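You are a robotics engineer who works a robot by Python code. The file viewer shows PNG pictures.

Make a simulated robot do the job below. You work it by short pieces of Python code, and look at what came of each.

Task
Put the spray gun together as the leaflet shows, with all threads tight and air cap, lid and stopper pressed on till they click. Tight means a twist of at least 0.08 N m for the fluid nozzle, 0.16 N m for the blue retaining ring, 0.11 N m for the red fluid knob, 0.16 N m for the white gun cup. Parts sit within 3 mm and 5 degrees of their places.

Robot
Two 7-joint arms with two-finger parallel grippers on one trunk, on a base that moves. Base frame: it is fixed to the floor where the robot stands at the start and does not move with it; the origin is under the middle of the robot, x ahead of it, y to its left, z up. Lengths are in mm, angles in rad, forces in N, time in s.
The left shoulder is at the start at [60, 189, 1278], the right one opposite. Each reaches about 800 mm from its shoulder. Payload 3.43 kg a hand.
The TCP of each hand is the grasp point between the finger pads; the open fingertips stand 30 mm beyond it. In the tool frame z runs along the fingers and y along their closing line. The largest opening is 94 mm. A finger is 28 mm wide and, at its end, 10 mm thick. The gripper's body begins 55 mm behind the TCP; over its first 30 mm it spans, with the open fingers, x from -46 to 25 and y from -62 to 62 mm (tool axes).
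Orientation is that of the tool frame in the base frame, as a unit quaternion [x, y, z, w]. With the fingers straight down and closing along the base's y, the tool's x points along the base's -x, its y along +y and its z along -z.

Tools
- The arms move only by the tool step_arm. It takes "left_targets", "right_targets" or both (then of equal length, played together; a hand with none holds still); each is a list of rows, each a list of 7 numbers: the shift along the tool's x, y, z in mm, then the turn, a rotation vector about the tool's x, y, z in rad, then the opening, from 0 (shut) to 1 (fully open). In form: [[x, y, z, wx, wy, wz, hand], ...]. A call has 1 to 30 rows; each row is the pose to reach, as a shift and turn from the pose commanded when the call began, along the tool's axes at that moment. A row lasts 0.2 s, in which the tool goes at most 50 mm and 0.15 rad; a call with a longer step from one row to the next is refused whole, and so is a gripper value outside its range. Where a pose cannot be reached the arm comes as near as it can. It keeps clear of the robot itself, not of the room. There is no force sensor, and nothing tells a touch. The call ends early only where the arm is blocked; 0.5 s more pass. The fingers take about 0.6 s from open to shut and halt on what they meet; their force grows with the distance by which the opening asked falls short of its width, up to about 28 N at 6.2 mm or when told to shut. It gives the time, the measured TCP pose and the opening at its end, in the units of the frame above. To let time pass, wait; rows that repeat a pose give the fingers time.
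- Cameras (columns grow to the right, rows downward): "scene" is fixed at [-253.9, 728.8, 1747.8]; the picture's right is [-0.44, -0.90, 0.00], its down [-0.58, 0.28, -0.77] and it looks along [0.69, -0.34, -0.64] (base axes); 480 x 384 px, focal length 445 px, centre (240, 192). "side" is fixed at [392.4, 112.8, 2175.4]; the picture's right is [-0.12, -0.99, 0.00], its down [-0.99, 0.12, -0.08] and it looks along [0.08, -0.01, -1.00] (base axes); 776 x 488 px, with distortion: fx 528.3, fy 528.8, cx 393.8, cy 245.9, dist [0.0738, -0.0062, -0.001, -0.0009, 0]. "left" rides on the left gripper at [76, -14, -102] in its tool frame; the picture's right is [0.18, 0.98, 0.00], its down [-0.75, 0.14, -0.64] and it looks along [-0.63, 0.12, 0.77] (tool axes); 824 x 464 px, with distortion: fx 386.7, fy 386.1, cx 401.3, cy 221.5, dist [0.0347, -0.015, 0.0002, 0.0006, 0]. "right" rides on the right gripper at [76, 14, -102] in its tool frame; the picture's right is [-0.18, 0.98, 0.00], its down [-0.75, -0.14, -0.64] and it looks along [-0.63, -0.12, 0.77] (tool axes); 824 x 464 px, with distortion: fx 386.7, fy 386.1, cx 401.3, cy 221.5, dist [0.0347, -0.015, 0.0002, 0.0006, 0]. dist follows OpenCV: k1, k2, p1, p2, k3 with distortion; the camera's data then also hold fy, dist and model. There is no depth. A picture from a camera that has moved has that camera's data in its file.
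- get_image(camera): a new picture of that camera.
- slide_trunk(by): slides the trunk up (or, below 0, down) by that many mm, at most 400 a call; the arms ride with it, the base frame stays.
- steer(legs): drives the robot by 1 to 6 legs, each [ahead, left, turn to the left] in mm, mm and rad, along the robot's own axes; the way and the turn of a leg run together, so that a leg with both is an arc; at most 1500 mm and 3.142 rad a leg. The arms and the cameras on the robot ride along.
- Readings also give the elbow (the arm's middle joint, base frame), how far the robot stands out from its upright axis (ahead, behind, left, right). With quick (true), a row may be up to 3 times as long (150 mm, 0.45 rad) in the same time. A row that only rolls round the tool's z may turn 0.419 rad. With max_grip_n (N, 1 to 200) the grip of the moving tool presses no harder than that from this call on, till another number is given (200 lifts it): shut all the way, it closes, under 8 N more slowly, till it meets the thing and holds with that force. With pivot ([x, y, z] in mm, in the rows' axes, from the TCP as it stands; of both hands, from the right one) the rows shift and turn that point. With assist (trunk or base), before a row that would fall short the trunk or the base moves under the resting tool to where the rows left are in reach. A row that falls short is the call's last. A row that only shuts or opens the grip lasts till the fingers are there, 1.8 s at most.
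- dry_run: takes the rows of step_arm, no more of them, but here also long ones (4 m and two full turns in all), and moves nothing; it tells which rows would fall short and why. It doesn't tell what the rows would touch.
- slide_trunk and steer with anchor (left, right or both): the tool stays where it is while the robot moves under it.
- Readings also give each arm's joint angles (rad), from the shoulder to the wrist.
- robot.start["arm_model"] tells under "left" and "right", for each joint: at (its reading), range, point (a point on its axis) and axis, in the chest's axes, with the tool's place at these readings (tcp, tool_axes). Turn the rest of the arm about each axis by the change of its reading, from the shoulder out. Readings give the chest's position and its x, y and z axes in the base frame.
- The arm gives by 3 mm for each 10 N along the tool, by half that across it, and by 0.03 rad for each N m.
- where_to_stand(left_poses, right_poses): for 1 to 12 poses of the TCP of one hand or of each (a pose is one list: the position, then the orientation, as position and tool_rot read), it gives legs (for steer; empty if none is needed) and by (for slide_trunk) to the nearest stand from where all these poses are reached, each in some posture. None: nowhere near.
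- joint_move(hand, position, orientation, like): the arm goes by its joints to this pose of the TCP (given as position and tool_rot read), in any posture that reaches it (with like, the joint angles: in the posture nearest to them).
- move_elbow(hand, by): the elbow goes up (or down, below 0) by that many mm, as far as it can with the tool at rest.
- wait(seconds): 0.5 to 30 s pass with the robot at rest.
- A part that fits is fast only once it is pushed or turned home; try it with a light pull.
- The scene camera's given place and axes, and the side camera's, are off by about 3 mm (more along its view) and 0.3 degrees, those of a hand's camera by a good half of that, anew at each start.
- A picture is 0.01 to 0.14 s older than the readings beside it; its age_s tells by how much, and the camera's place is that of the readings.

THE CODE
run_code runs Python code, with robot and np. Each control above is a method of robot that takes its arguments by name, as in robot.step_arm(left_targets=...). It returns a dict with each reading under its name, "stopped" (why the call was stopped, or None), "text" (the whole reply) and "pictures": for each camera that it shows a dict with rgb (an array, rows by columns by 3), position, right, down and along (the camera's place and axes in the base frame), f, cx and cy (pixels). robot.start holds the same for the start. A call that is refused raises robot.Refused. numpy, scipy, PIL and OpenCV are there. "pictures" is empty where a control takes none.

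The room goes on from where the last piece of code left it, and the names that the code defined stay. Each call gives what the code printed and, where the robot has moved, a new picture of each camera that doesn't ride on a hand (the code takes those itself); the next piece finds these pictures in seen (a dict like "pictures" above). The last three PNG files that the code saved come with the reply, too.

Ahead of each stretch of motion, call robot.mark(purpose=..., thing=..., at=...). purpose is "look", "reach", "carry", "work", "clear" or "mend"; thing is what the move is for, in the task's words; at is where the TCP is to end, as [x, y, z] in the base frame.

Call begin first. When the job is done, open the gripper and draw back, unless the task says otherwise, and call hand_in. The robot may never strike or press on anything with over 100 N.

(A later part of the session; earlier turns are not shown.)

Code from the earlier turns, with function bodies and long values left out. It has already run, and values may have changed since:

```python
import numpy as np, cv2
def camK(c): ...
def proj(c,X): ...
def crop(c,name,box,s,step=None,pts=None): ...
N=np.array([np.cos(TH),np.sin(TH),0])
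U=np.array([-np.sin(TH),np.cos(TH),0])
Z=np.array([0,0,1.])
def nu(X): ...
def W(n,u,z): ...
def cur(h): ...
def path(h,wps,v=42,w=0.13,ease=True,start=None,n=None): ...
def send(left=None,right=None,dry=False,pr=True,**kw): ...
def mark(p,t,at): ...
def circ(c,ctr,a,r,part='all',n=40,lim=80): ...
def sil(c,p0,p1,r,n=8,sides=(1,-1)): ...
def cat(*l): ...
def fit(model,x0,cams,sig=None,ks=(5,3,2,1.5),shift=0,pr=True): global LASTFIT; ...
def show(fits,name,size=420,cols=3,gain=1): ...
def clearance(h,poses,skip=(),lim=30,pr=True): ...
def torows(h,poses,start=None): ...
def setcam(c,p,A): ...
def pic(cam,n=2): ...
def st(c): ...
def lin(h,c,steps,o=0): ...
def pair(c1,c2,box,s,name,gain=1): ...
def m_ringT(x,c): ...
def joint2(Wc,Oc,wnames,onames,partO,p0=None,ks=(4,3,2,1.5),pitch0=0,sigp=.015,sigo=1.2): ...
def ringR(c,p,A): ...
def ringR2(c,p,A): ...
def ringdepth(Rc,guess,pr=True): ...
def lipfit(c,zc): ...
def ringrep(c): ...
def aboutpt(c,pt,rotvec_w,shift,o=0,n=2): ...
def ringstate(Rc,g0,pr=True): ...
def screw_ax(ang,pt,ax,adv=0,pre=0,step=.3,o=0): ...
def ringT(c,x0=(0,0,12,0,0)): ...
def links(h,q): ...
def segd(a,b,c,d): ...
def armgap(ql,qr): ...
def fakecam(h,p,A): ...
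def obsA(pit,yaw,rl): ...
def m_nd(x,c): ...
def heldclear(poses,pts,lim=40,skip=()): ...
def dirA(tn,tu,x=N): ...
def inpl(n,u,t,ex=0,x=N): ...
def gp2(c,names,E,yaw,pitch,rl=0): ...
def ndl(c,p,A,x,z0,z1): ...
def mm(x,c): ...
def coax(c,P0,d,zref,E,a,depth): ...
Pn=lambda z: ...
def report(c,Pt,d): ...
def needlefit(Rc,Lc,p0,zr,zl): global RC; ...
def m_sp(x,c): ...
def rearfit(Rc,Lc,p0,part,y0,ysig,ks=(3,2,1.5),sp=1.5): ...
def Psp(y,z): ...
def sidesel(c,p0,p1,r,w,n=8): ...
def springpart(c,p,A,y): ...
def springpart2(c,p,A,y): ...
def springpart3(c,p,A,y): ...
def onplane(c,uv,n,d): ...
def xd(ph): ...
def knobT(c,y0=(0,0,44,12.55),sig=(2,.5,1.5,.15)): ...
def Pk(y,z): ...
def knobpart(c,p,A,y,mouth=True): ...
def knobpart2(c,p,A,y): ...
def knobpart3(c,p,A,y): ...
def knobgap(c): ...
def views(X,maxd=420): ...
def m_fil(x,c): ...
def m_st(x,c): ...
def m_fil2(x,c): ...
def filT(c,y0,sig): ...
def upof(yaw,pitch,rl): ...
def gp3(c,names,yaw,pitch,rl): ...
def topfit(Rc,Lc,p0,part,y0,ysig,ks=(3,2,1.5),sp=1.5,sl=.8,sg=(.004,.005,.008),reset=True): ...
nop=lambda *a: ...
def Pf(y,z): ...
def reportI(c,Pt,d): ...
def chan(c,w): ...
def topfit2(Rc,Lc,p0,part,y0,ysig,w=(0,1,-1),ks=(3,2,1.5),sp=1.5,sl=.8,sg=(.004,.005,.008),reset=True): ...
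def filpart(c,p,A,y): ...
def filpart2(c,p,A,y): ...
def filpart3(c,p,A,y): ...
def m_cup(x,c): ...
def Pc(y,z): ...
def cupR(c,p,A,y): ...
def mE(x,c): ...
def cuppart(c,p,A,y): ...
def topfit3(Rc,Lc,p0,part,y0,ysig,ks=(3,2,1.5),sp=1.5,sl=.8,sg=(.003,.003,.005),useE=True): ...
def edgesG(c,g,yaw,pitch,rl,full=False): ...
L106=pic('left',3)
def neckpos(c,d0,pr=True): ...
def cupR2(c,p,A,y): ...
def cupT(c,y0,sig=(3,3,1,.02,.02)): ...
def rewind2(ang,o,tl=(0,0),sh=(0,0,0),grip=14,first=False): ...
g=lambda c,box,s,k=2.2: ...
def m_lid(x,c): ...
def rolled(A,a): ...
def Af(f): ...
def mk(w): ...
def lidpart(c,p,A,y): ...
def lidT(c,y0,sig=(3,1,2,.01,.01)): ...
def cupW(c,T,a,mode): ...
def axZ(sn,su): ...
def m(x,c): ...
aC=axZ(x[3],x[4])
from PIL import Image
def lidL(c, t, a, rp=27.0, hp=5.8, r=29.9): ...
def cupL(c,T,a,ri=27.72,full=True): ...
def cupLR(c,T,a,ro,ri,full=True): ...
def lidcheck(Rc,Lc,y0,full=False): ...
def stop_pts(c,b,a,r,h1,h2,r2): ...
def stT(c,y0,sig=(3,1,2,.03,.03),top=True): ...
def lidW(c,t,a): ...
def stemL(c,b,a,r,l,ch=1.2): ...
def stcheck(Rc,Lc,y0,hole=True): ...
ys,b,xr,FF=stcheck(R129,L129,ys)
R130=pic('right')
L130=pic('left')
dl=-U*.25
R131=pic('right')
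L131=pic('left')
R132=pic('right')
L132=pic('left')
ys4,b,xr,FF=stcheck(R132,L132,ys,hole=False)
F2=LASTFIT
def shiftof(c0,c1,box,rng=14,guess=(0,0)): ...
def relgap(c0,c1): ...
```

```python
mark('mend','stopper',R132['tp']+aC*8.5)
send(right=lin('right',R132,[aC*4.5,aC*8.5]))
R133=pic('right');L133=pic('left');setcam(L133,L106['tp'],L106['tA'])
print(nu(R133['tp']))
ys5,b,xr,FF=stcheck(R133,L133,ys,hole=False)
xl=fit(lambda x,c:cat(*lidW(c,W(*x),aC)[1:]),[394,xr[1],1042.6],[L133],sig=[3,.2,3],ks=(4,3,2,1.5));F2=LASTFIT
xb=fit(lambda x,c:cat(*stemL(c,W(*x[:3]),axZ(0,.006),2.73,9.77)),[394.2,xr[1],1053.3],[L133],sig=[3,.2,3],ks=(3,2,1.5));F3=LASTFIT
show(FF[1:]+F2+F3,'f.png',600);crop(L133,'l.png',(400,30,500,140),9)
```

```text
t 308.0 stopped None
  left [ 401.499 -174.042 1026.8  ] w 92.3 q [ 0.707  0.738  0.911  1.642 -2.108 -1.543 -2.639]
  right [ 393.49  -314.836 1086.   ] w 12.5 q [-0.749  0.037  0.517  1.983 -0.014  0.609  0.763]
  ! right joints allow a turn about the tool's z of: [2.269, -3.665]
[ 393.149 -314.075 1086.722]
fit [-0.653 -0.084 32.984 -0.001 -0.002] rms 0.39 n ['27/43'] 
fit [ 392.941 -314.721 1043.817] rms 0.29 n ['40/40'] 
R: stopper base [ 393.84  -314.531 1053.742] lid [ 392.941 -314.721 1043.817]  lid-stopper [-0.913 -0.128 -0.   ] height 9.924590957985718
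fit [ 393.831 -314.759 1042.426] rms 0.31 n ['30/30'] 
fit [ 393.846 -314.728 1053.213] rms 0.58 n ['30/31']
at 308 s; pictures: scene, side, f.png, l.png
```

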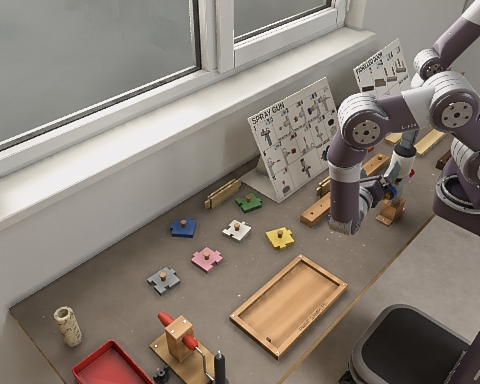

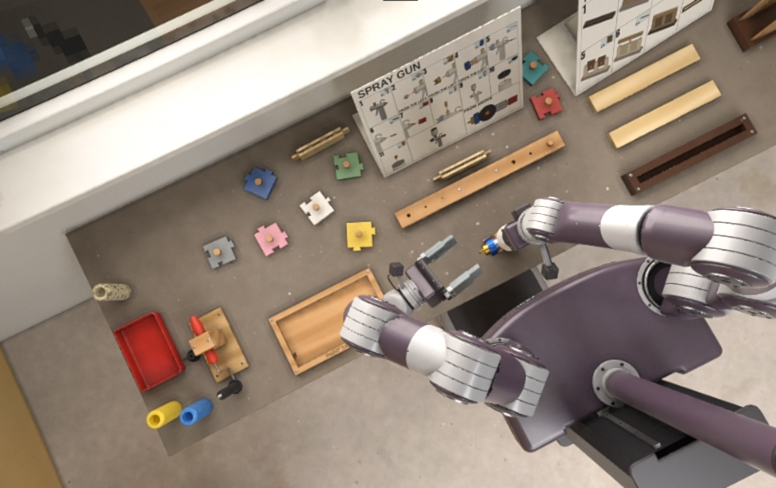

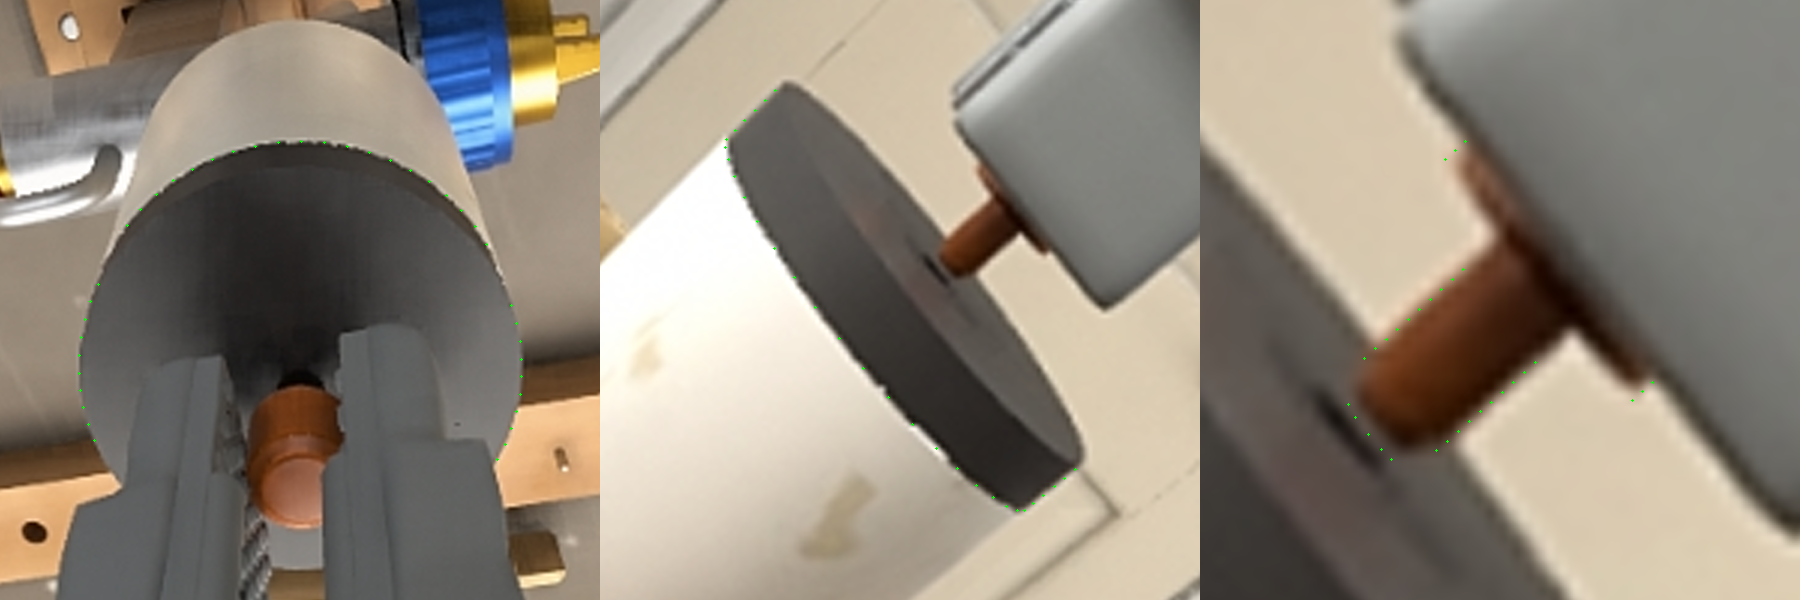

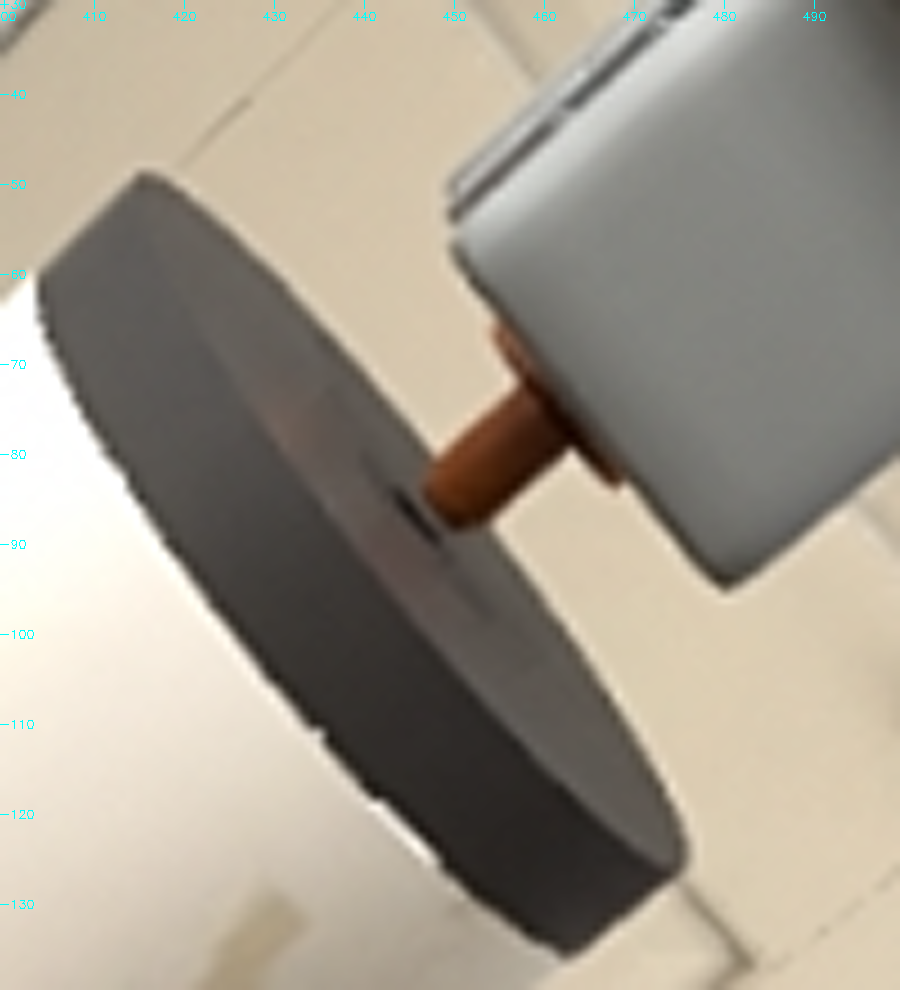

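```python
mark('mend','stopper',R133['tp']-aC*10.9)
send(right=lin('right',R133,[-aC*2.5,-aC*6,-aC*9,-aC*10.9]))
R134=pic('right');L134=pic('left');setcam(L134,L106['tp'],L106['tA'])
relgap(L131,L134);ys6,b,xr,FF=stcheck(R134,L134,ys,hole=False);pair(L131,L134,(400,30,500,140),9,'l.png',gain=1.4)
```

```text
t 309.2 stopped None
  left [ 401.405 -174.007 1026.8  ] w 92.3 q [ 0.707  0.738  0.911  1.642 -2.108 -1.543 -2.639]
  right [ 391.895 -314.249 1074.9  ] w 12.5 q [-0.747  0.058  0.536  1.979 -0.014  0.574  0.763]
  ! right joints allow a turn about the tool's z of: [2.269, -3.665]
finger [-0.57  0.13] 0.999 lid [-0.65  0.27] rel [ 0.08 -0.14]
fit [-0.715 -0.112 33.018 -0.002 -0.004] rms 0.37 n ['26/43'] 
fit [ 392.609 -314.8   1043.05 ] rms 0.26 n ['40/40'] 
R: stopper base [ 393.507 -314.797 1042.071] lid [ 392.609 -314.8   1043.05 ]  lid-stopper [-0.897 -0.009 -0.001] height -0.9798132006258775
at 309 s; pictures: scene, side, l.png
```

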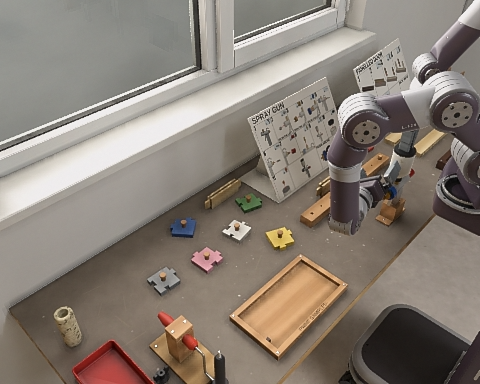

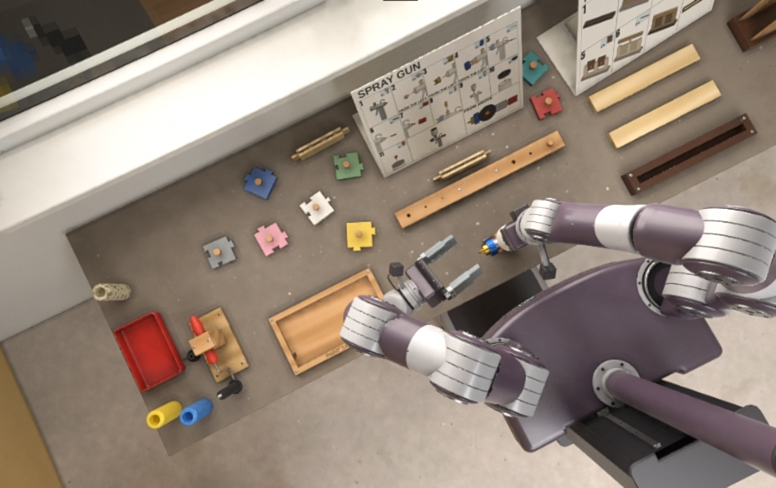

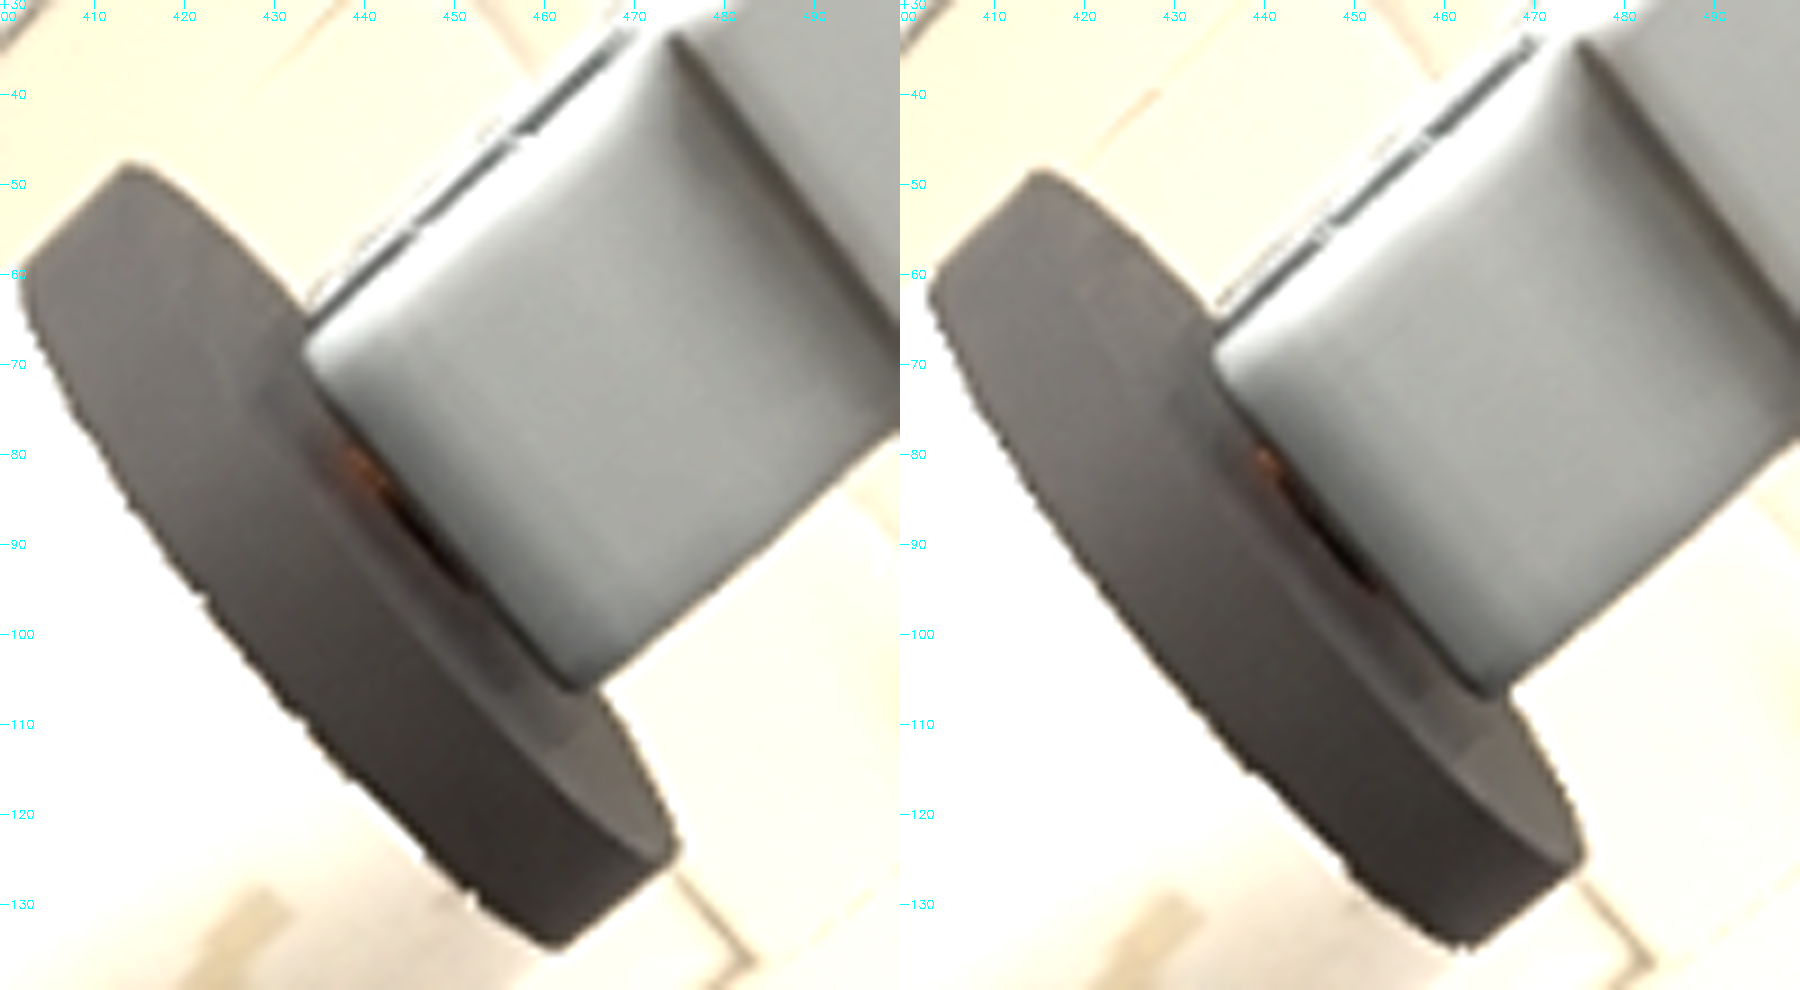

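```python
mark('work','stopper',R134['tp'])
send(right=lin('right',R134,[-aC*3,-aC*6,-aC*8.2,-aC*9.2,-aC*9.2,-aC*6,-aC*2.8,-aC*.9,aC*0,aC*.6]))
R135=pic('right');L135=pic('left');setcam(L135,L106['tp'],L106['tA'])
relgap(L134,L135);ys7,b,xr,FF=stcheck(R135,L135,ys,hole=False);pair(L134,L135,(400,30,500,140),9,'l.png',gain=1.4)
```

```text
t 311.9 stopped None
  left [ 401.627 -173.982 1026.9  ] w 92.3 q [ 0.707  0.737  0.911  1.642 -2.108 -1.543 -2.639]
  right [ 393.707 -313.957 1075.4  ] w 12.5 q [-0.745  0.054  0.538  1.984 -0.014  0.571  0.761]
  ! right joints allow a turn about the tool's z of: [2.094, -3.665]
finger [-0.  0.] 0.999 lid [-0.03  0.18] rel [ 0.03 -0.18]
fit [-0.642 -0.11  32.957 -0.    -0.004] rms 0.36 n ['28/43'] 
fit [ 393.168 -314.359 1044.03 ] rms 0.33 n ['40/40'] 
R: stopper base [ 394.086 -314.371 1043.008] lid [ 393.168 -314.359 1044.03 ]  lid-stopper [-0.916  0.006 -0.001] height -1.0233387675254548
at 312 s; pictures: scene, side, l.png
```

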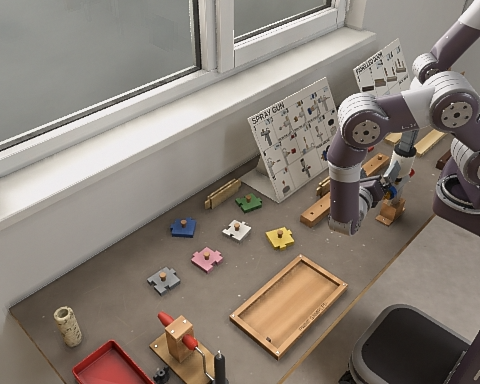

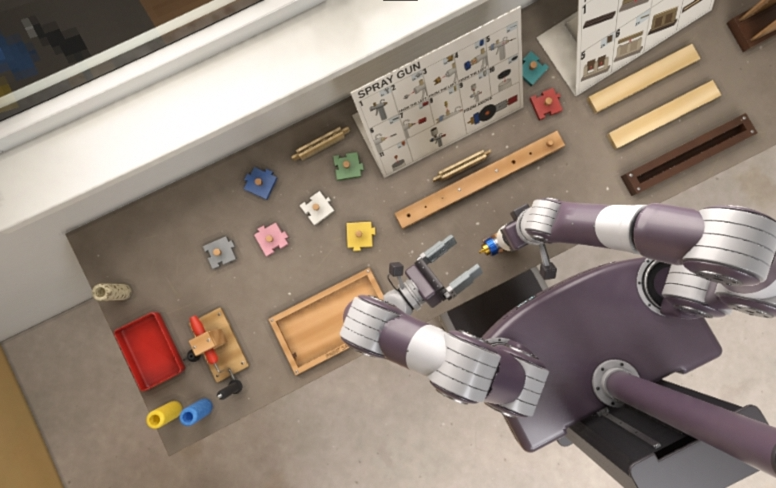

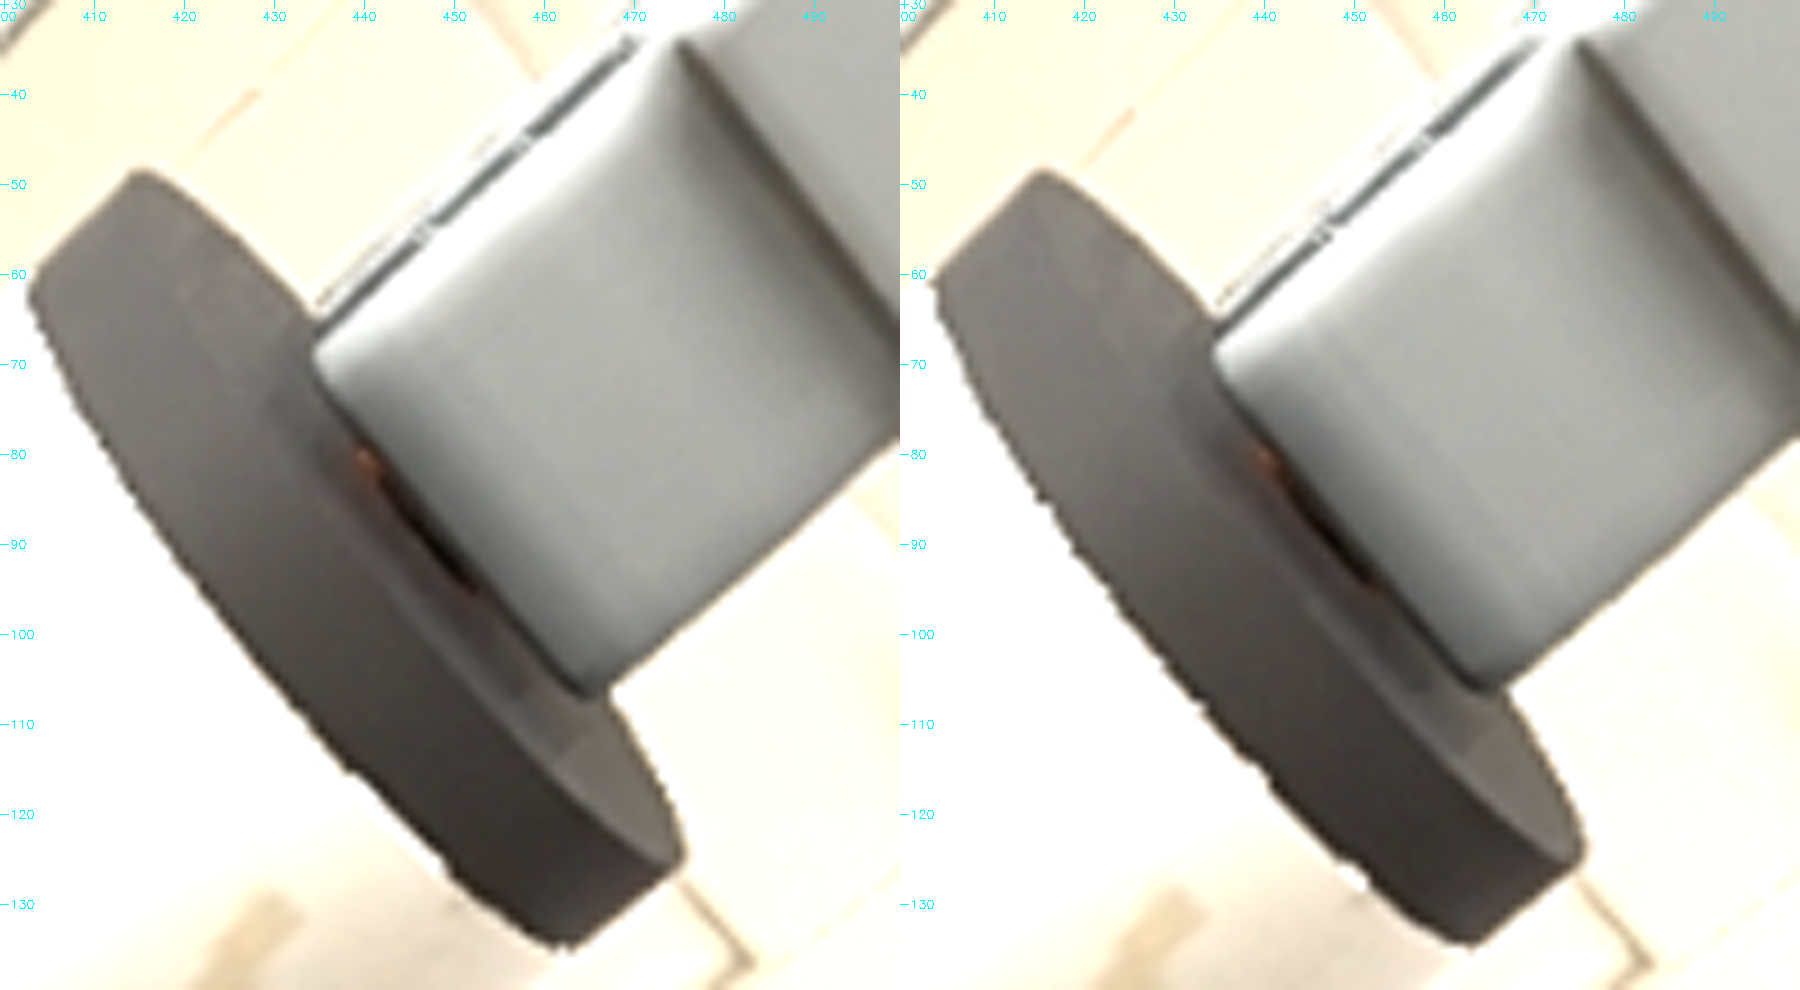

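```python
mark('clear','stopper',R135['tp'])
send(right=[[0,0,0,0,0,0,.4]])
R136=pic('right');L136=pic('left');setcam(L136,L106['tp'],L106['tA'])
for c in (R131,R134,R135,R136):
    p,A=st(c)
    y=fit(lambda y,c:cat(*lidW(c,p+A@np.array(y),-A[:,2])[:3]),[0.3,0,32],[c],sig=[3,3,3],ks=(4,3,2,1.5))
show(LASTFIT,'f.png',700);pair(L135,L136,(400,30,500,140),9,'l.png',gain=1.2);pair(R135,R136,(320,40,490,240),5,'r.png')
```

```text
t 312.5 stopped None
  left [ 401.533 -173.948 1026.9  ] w 92.3 q [ 0.707  0.738  0.911  1.642 -2.108 -1.543 -2.639]
  right [ 393.253 -314.323 1075.9  ] w 37.4 q [-0.745  0.052  0.536  1.984 -0.016  0.572  0.761]
  ! right joints allow a turn about the tool's z of: [2.094, -3.665]
fit [ 0.146 -0.117 32.005] rms 0.29 n ['40/40'] 
fit [ 0.171 -0.094 32.041] rms 0.26 n ['40/40'] 
fit [ 0.271 -0.09  31.935] rms 0.31 n ['40/40'] 
fit [-0.278  1.332 34.12 ] rms 0.53 n ['31/40']
at 313 s; pictures: scene, side, f.png, l.png, r.png
```

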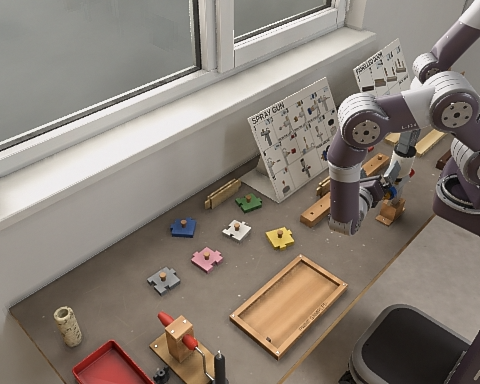

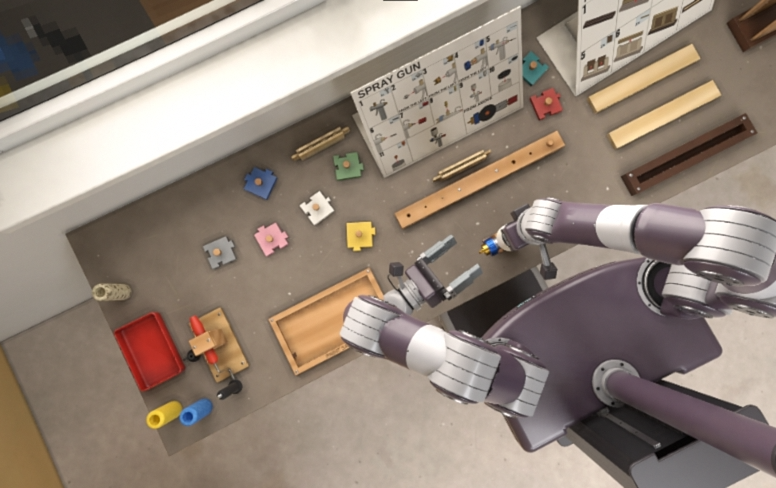

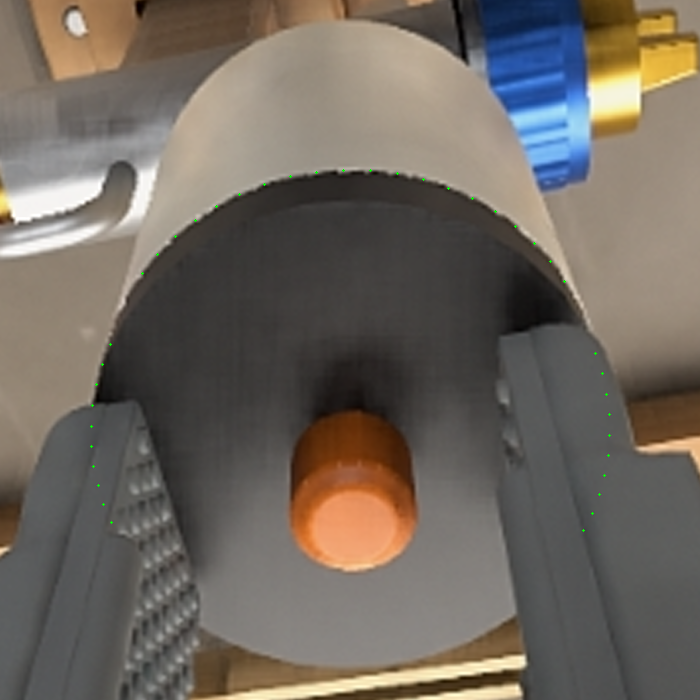

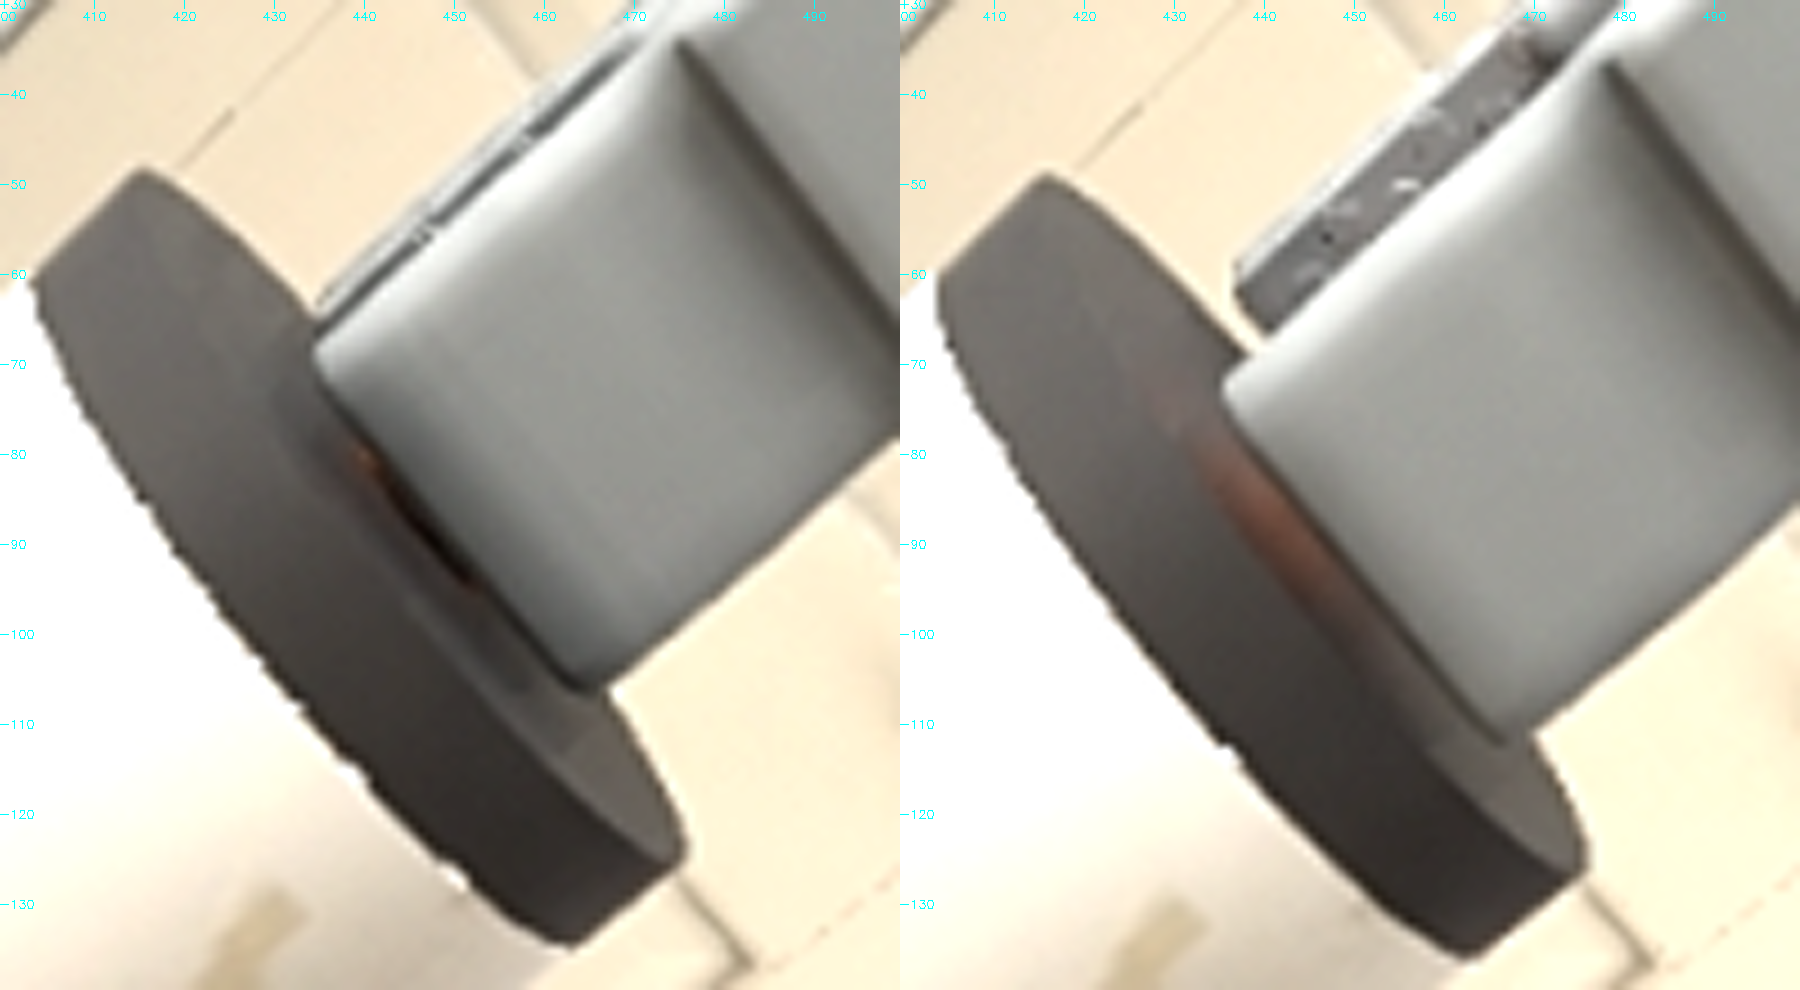

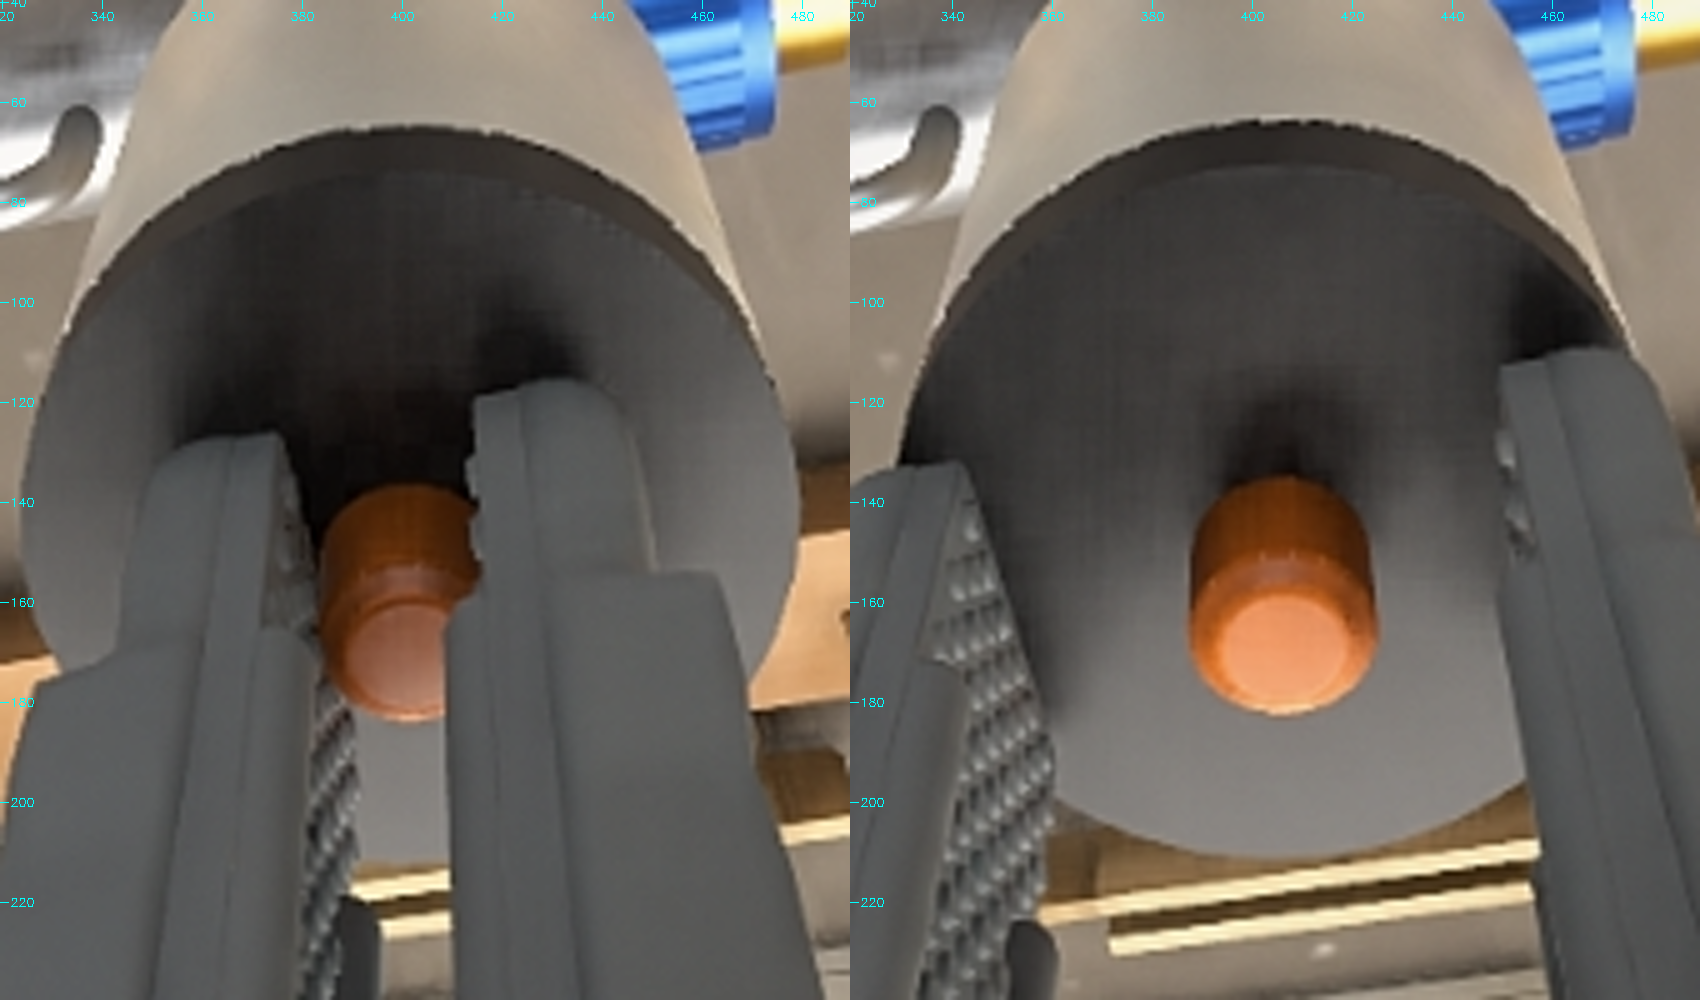

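```python
def ray(c,uv):
    K,d,Rm,p=camK(c);x=cv2.undistortPoints(np.array([[uv]],float),K,d)[0,0];return p,Rm.T@np.r_[x,1]
def onU(c,uv,u):
    p,r=ray(c,uv);t=(u-nu(p)[1])/(r@U);return nu(p+t*r)
for name,ctr,u in(('tipA',(436,69),-299),('tipB',(464,104),-299),('step',(476,37),-288),('step2',(504,71),-288)):
    box=(ctr[0]-7,ctr[1]-7,ctr[0]+8,ctr[1]+8)
    s,q=shiftof(L135,L136,box,10)
    a=onU(L135,ctr,u);b=onU(L136,np.array(ctr)+s,u+11.9);print(name,s.round(2),round(float(q),3),(b-a).round(2))
for box in((396,42,424,70),(452,120,482,142),(310,170,350,210)): print('lid/neck',shiftof(L135,L136,box,5))
for c in (R134,R135,R136):
    p,A=st(c)
    def m(y,c):
        t=p+A@np.array(y);a=-A[:,2]
        return cat(circ(c,t-a*9,a,29.9,(-55,50),n=60),circ(c,t,a,29.9,(177,189),n=12),sil(c,t-a*25,t-a*65,29.9,8))
    y=fit(m,[0.3,0,32.3],[c],sig=[3,3,3],ks=(4,3,2,1.5));F=LASTFIT
    if c is R135: F0=F
show(F0+F,'f.png',800)
```

```text
tipA [1.67 3.33] 0.865 [-0.45 11.9   0.91]
tipB [3.   5.17] 0.958 [-0.63 11.9   0.83]
step [3.83 3.  ] 0.892 [-0.77 11.9   0.57]
step2 [4.33 4.33] 0.997 [-0.39 11.9   0.35]
lid/neck (array([0.167, 0.667]), np.float32(0.9958821))
lid/neck (array([0.167, 1.167]), np.float32(0.99657017))
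lid/neck (array([-0.167,  0.667]), np.float32(0.99880445))
fit [ 0.692 -0.092 30.126] rms 0.53 n ['51/52'] 
fit [ 0.724 -0.068 30.333] rms 0.39 n ['50/52'] 
fit [ 0.811  1.51  30.162] rms 0.57 n ['52/52']
at 313 s; pictures: f.png
```

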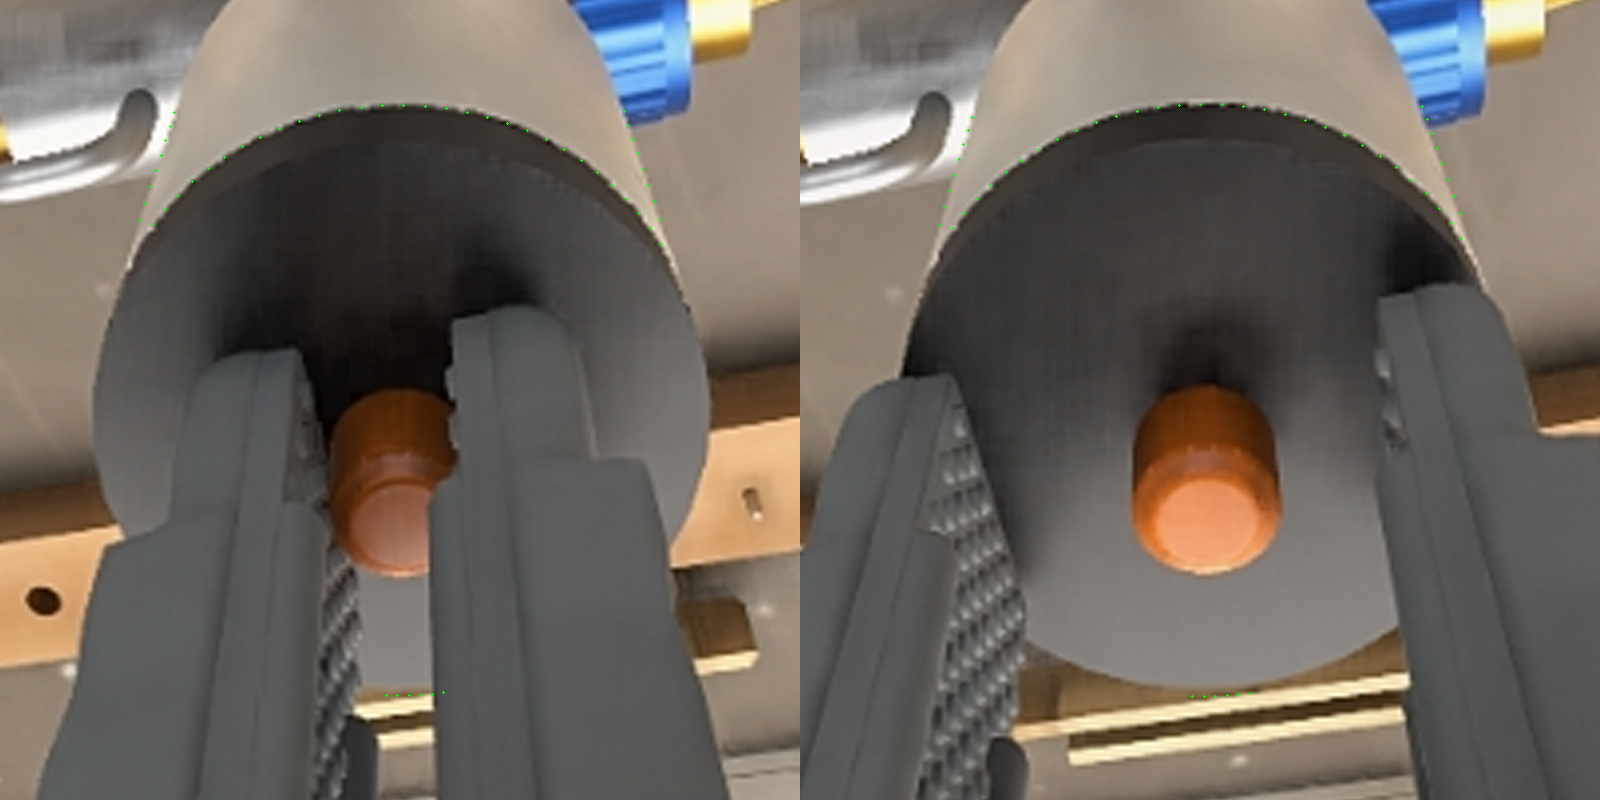

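```python
p0,A0=cur('right')
PE=W(385,-365,1150)
po=path('right',[(p0+Z*28,None,.6,25),(PE,None,1.0,35)]);clearance('right',po,skip=('stopper',))
mark('clear','stopper',PE)
send(right=torows('right',po))
R137=pic('right');L137=pic('left');setcam(L137,L106['tp'],L106['tA'])
Image.fromarray(R137['rgb']).save('r.png');crop(L137,'l.png',(240,20,500,280),4)
xl=fit(lambda x,c:cat(*lidW(c,W(*x),aC)),[394,-314.5,1042.6],[L137],sig=[3,.2,3],ks=(4,3,2,1.5));F2=LASTFIT
xb=fit(lambda x,c:cat(sil(c,W(*x)+aC*3,W(*x)+aC*9,7.01,6),circ(c,W(*x),aC,7.01,(-70,70),n=20),circ(c,W(*x)+aC*12.76,aC,4.47,(120,240),n=16)),xl,[L137],sig=[3,.2,3],ks=(3,2,1.5));F3=LASTFIT
show(F2+F3,'f.png',700)
```

```text
right 5 clear {('cupon', 'fingers'): (11.3, 0)}
t 314.1 stopped None
  left [ 401.499 -174.042 1026.8  ] w 92.3 q [ 0.707  0.752  0.913  1.63  -2.108 -1.541 -2.642]
  right [ 385.17  -364.093 1151.1  ] w 93.6 q [-0.625 -0.171  0.429  2.105 -0.009  0.778  0.634]
  ! right joints allow a turn about the tool's z of: [2.269, -3.665]
fit [ 393.757 -314.483 1042.511] rms 0.42 n ['52/55'] 
fit [ 393.711 -314.501 1042.863] rms 0.67 n ['30/30']
at 314 s; pictures: scene, side, r.png, l.png, f.png
```

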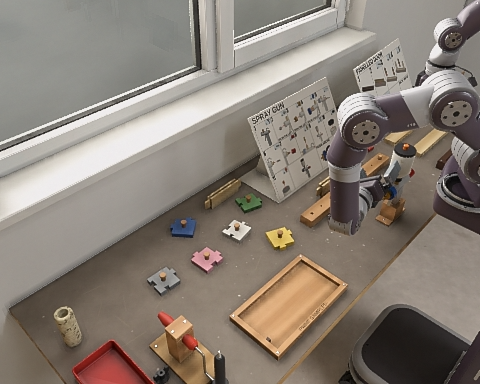

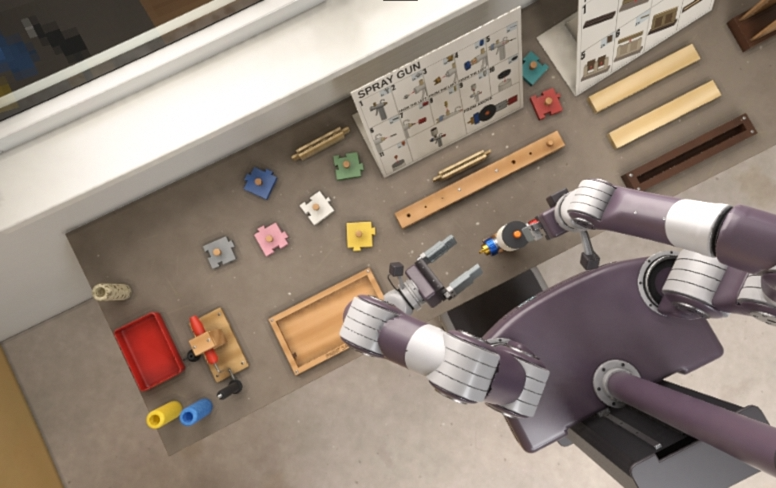

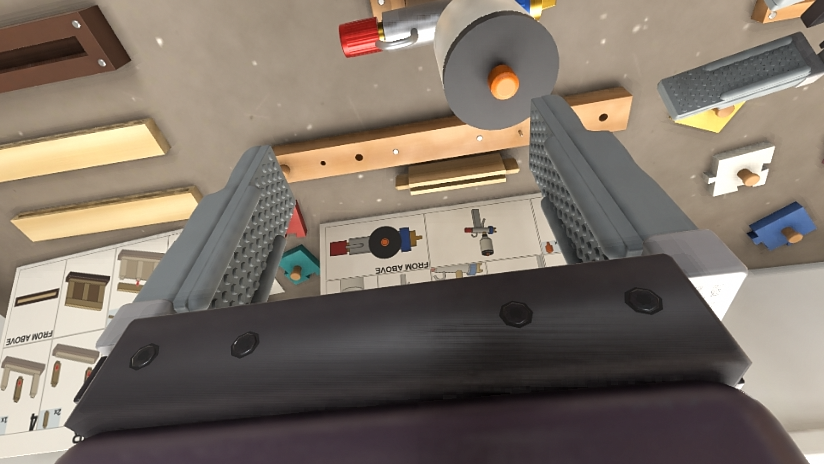

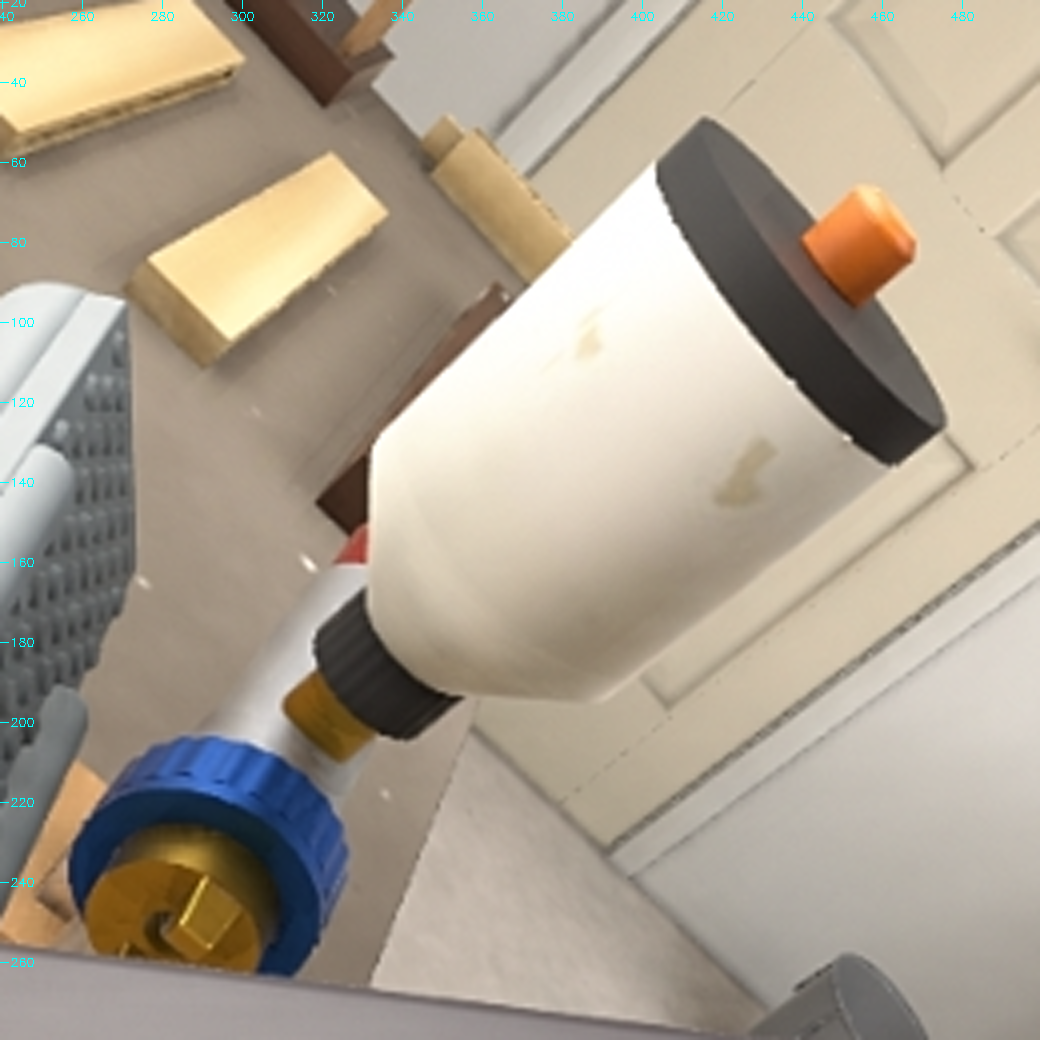

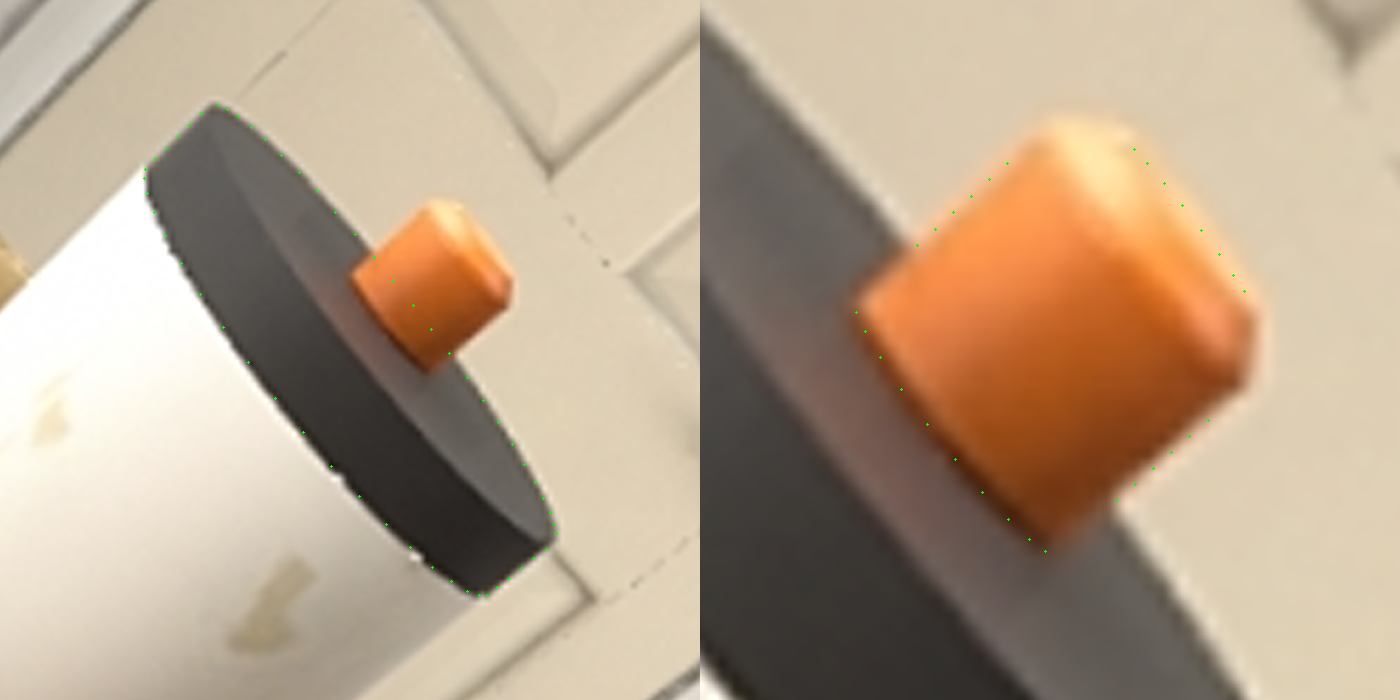

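```python
s0=robot.start['pictures']['side']['rgb'];s1=robot.get_image(camera='side')['pictures']['side']['rgb']
Image.fromarray(np.hstack([s0,s1])).save('cmp.png')
im=np.rot90(R137['rgb'][190:300,310:560],2);Image.fromarray(cv2.resize(np.ascontiguousarray(im),None,fx=5,fy=5,interpolation=cv2.INTER_CUBIC)).save('leaf.png')
crop(R137,'g.png',(325,0,575,140),5)
```

```text
at 314 s; pictures: cmp.png, leaf.png, g.png
```

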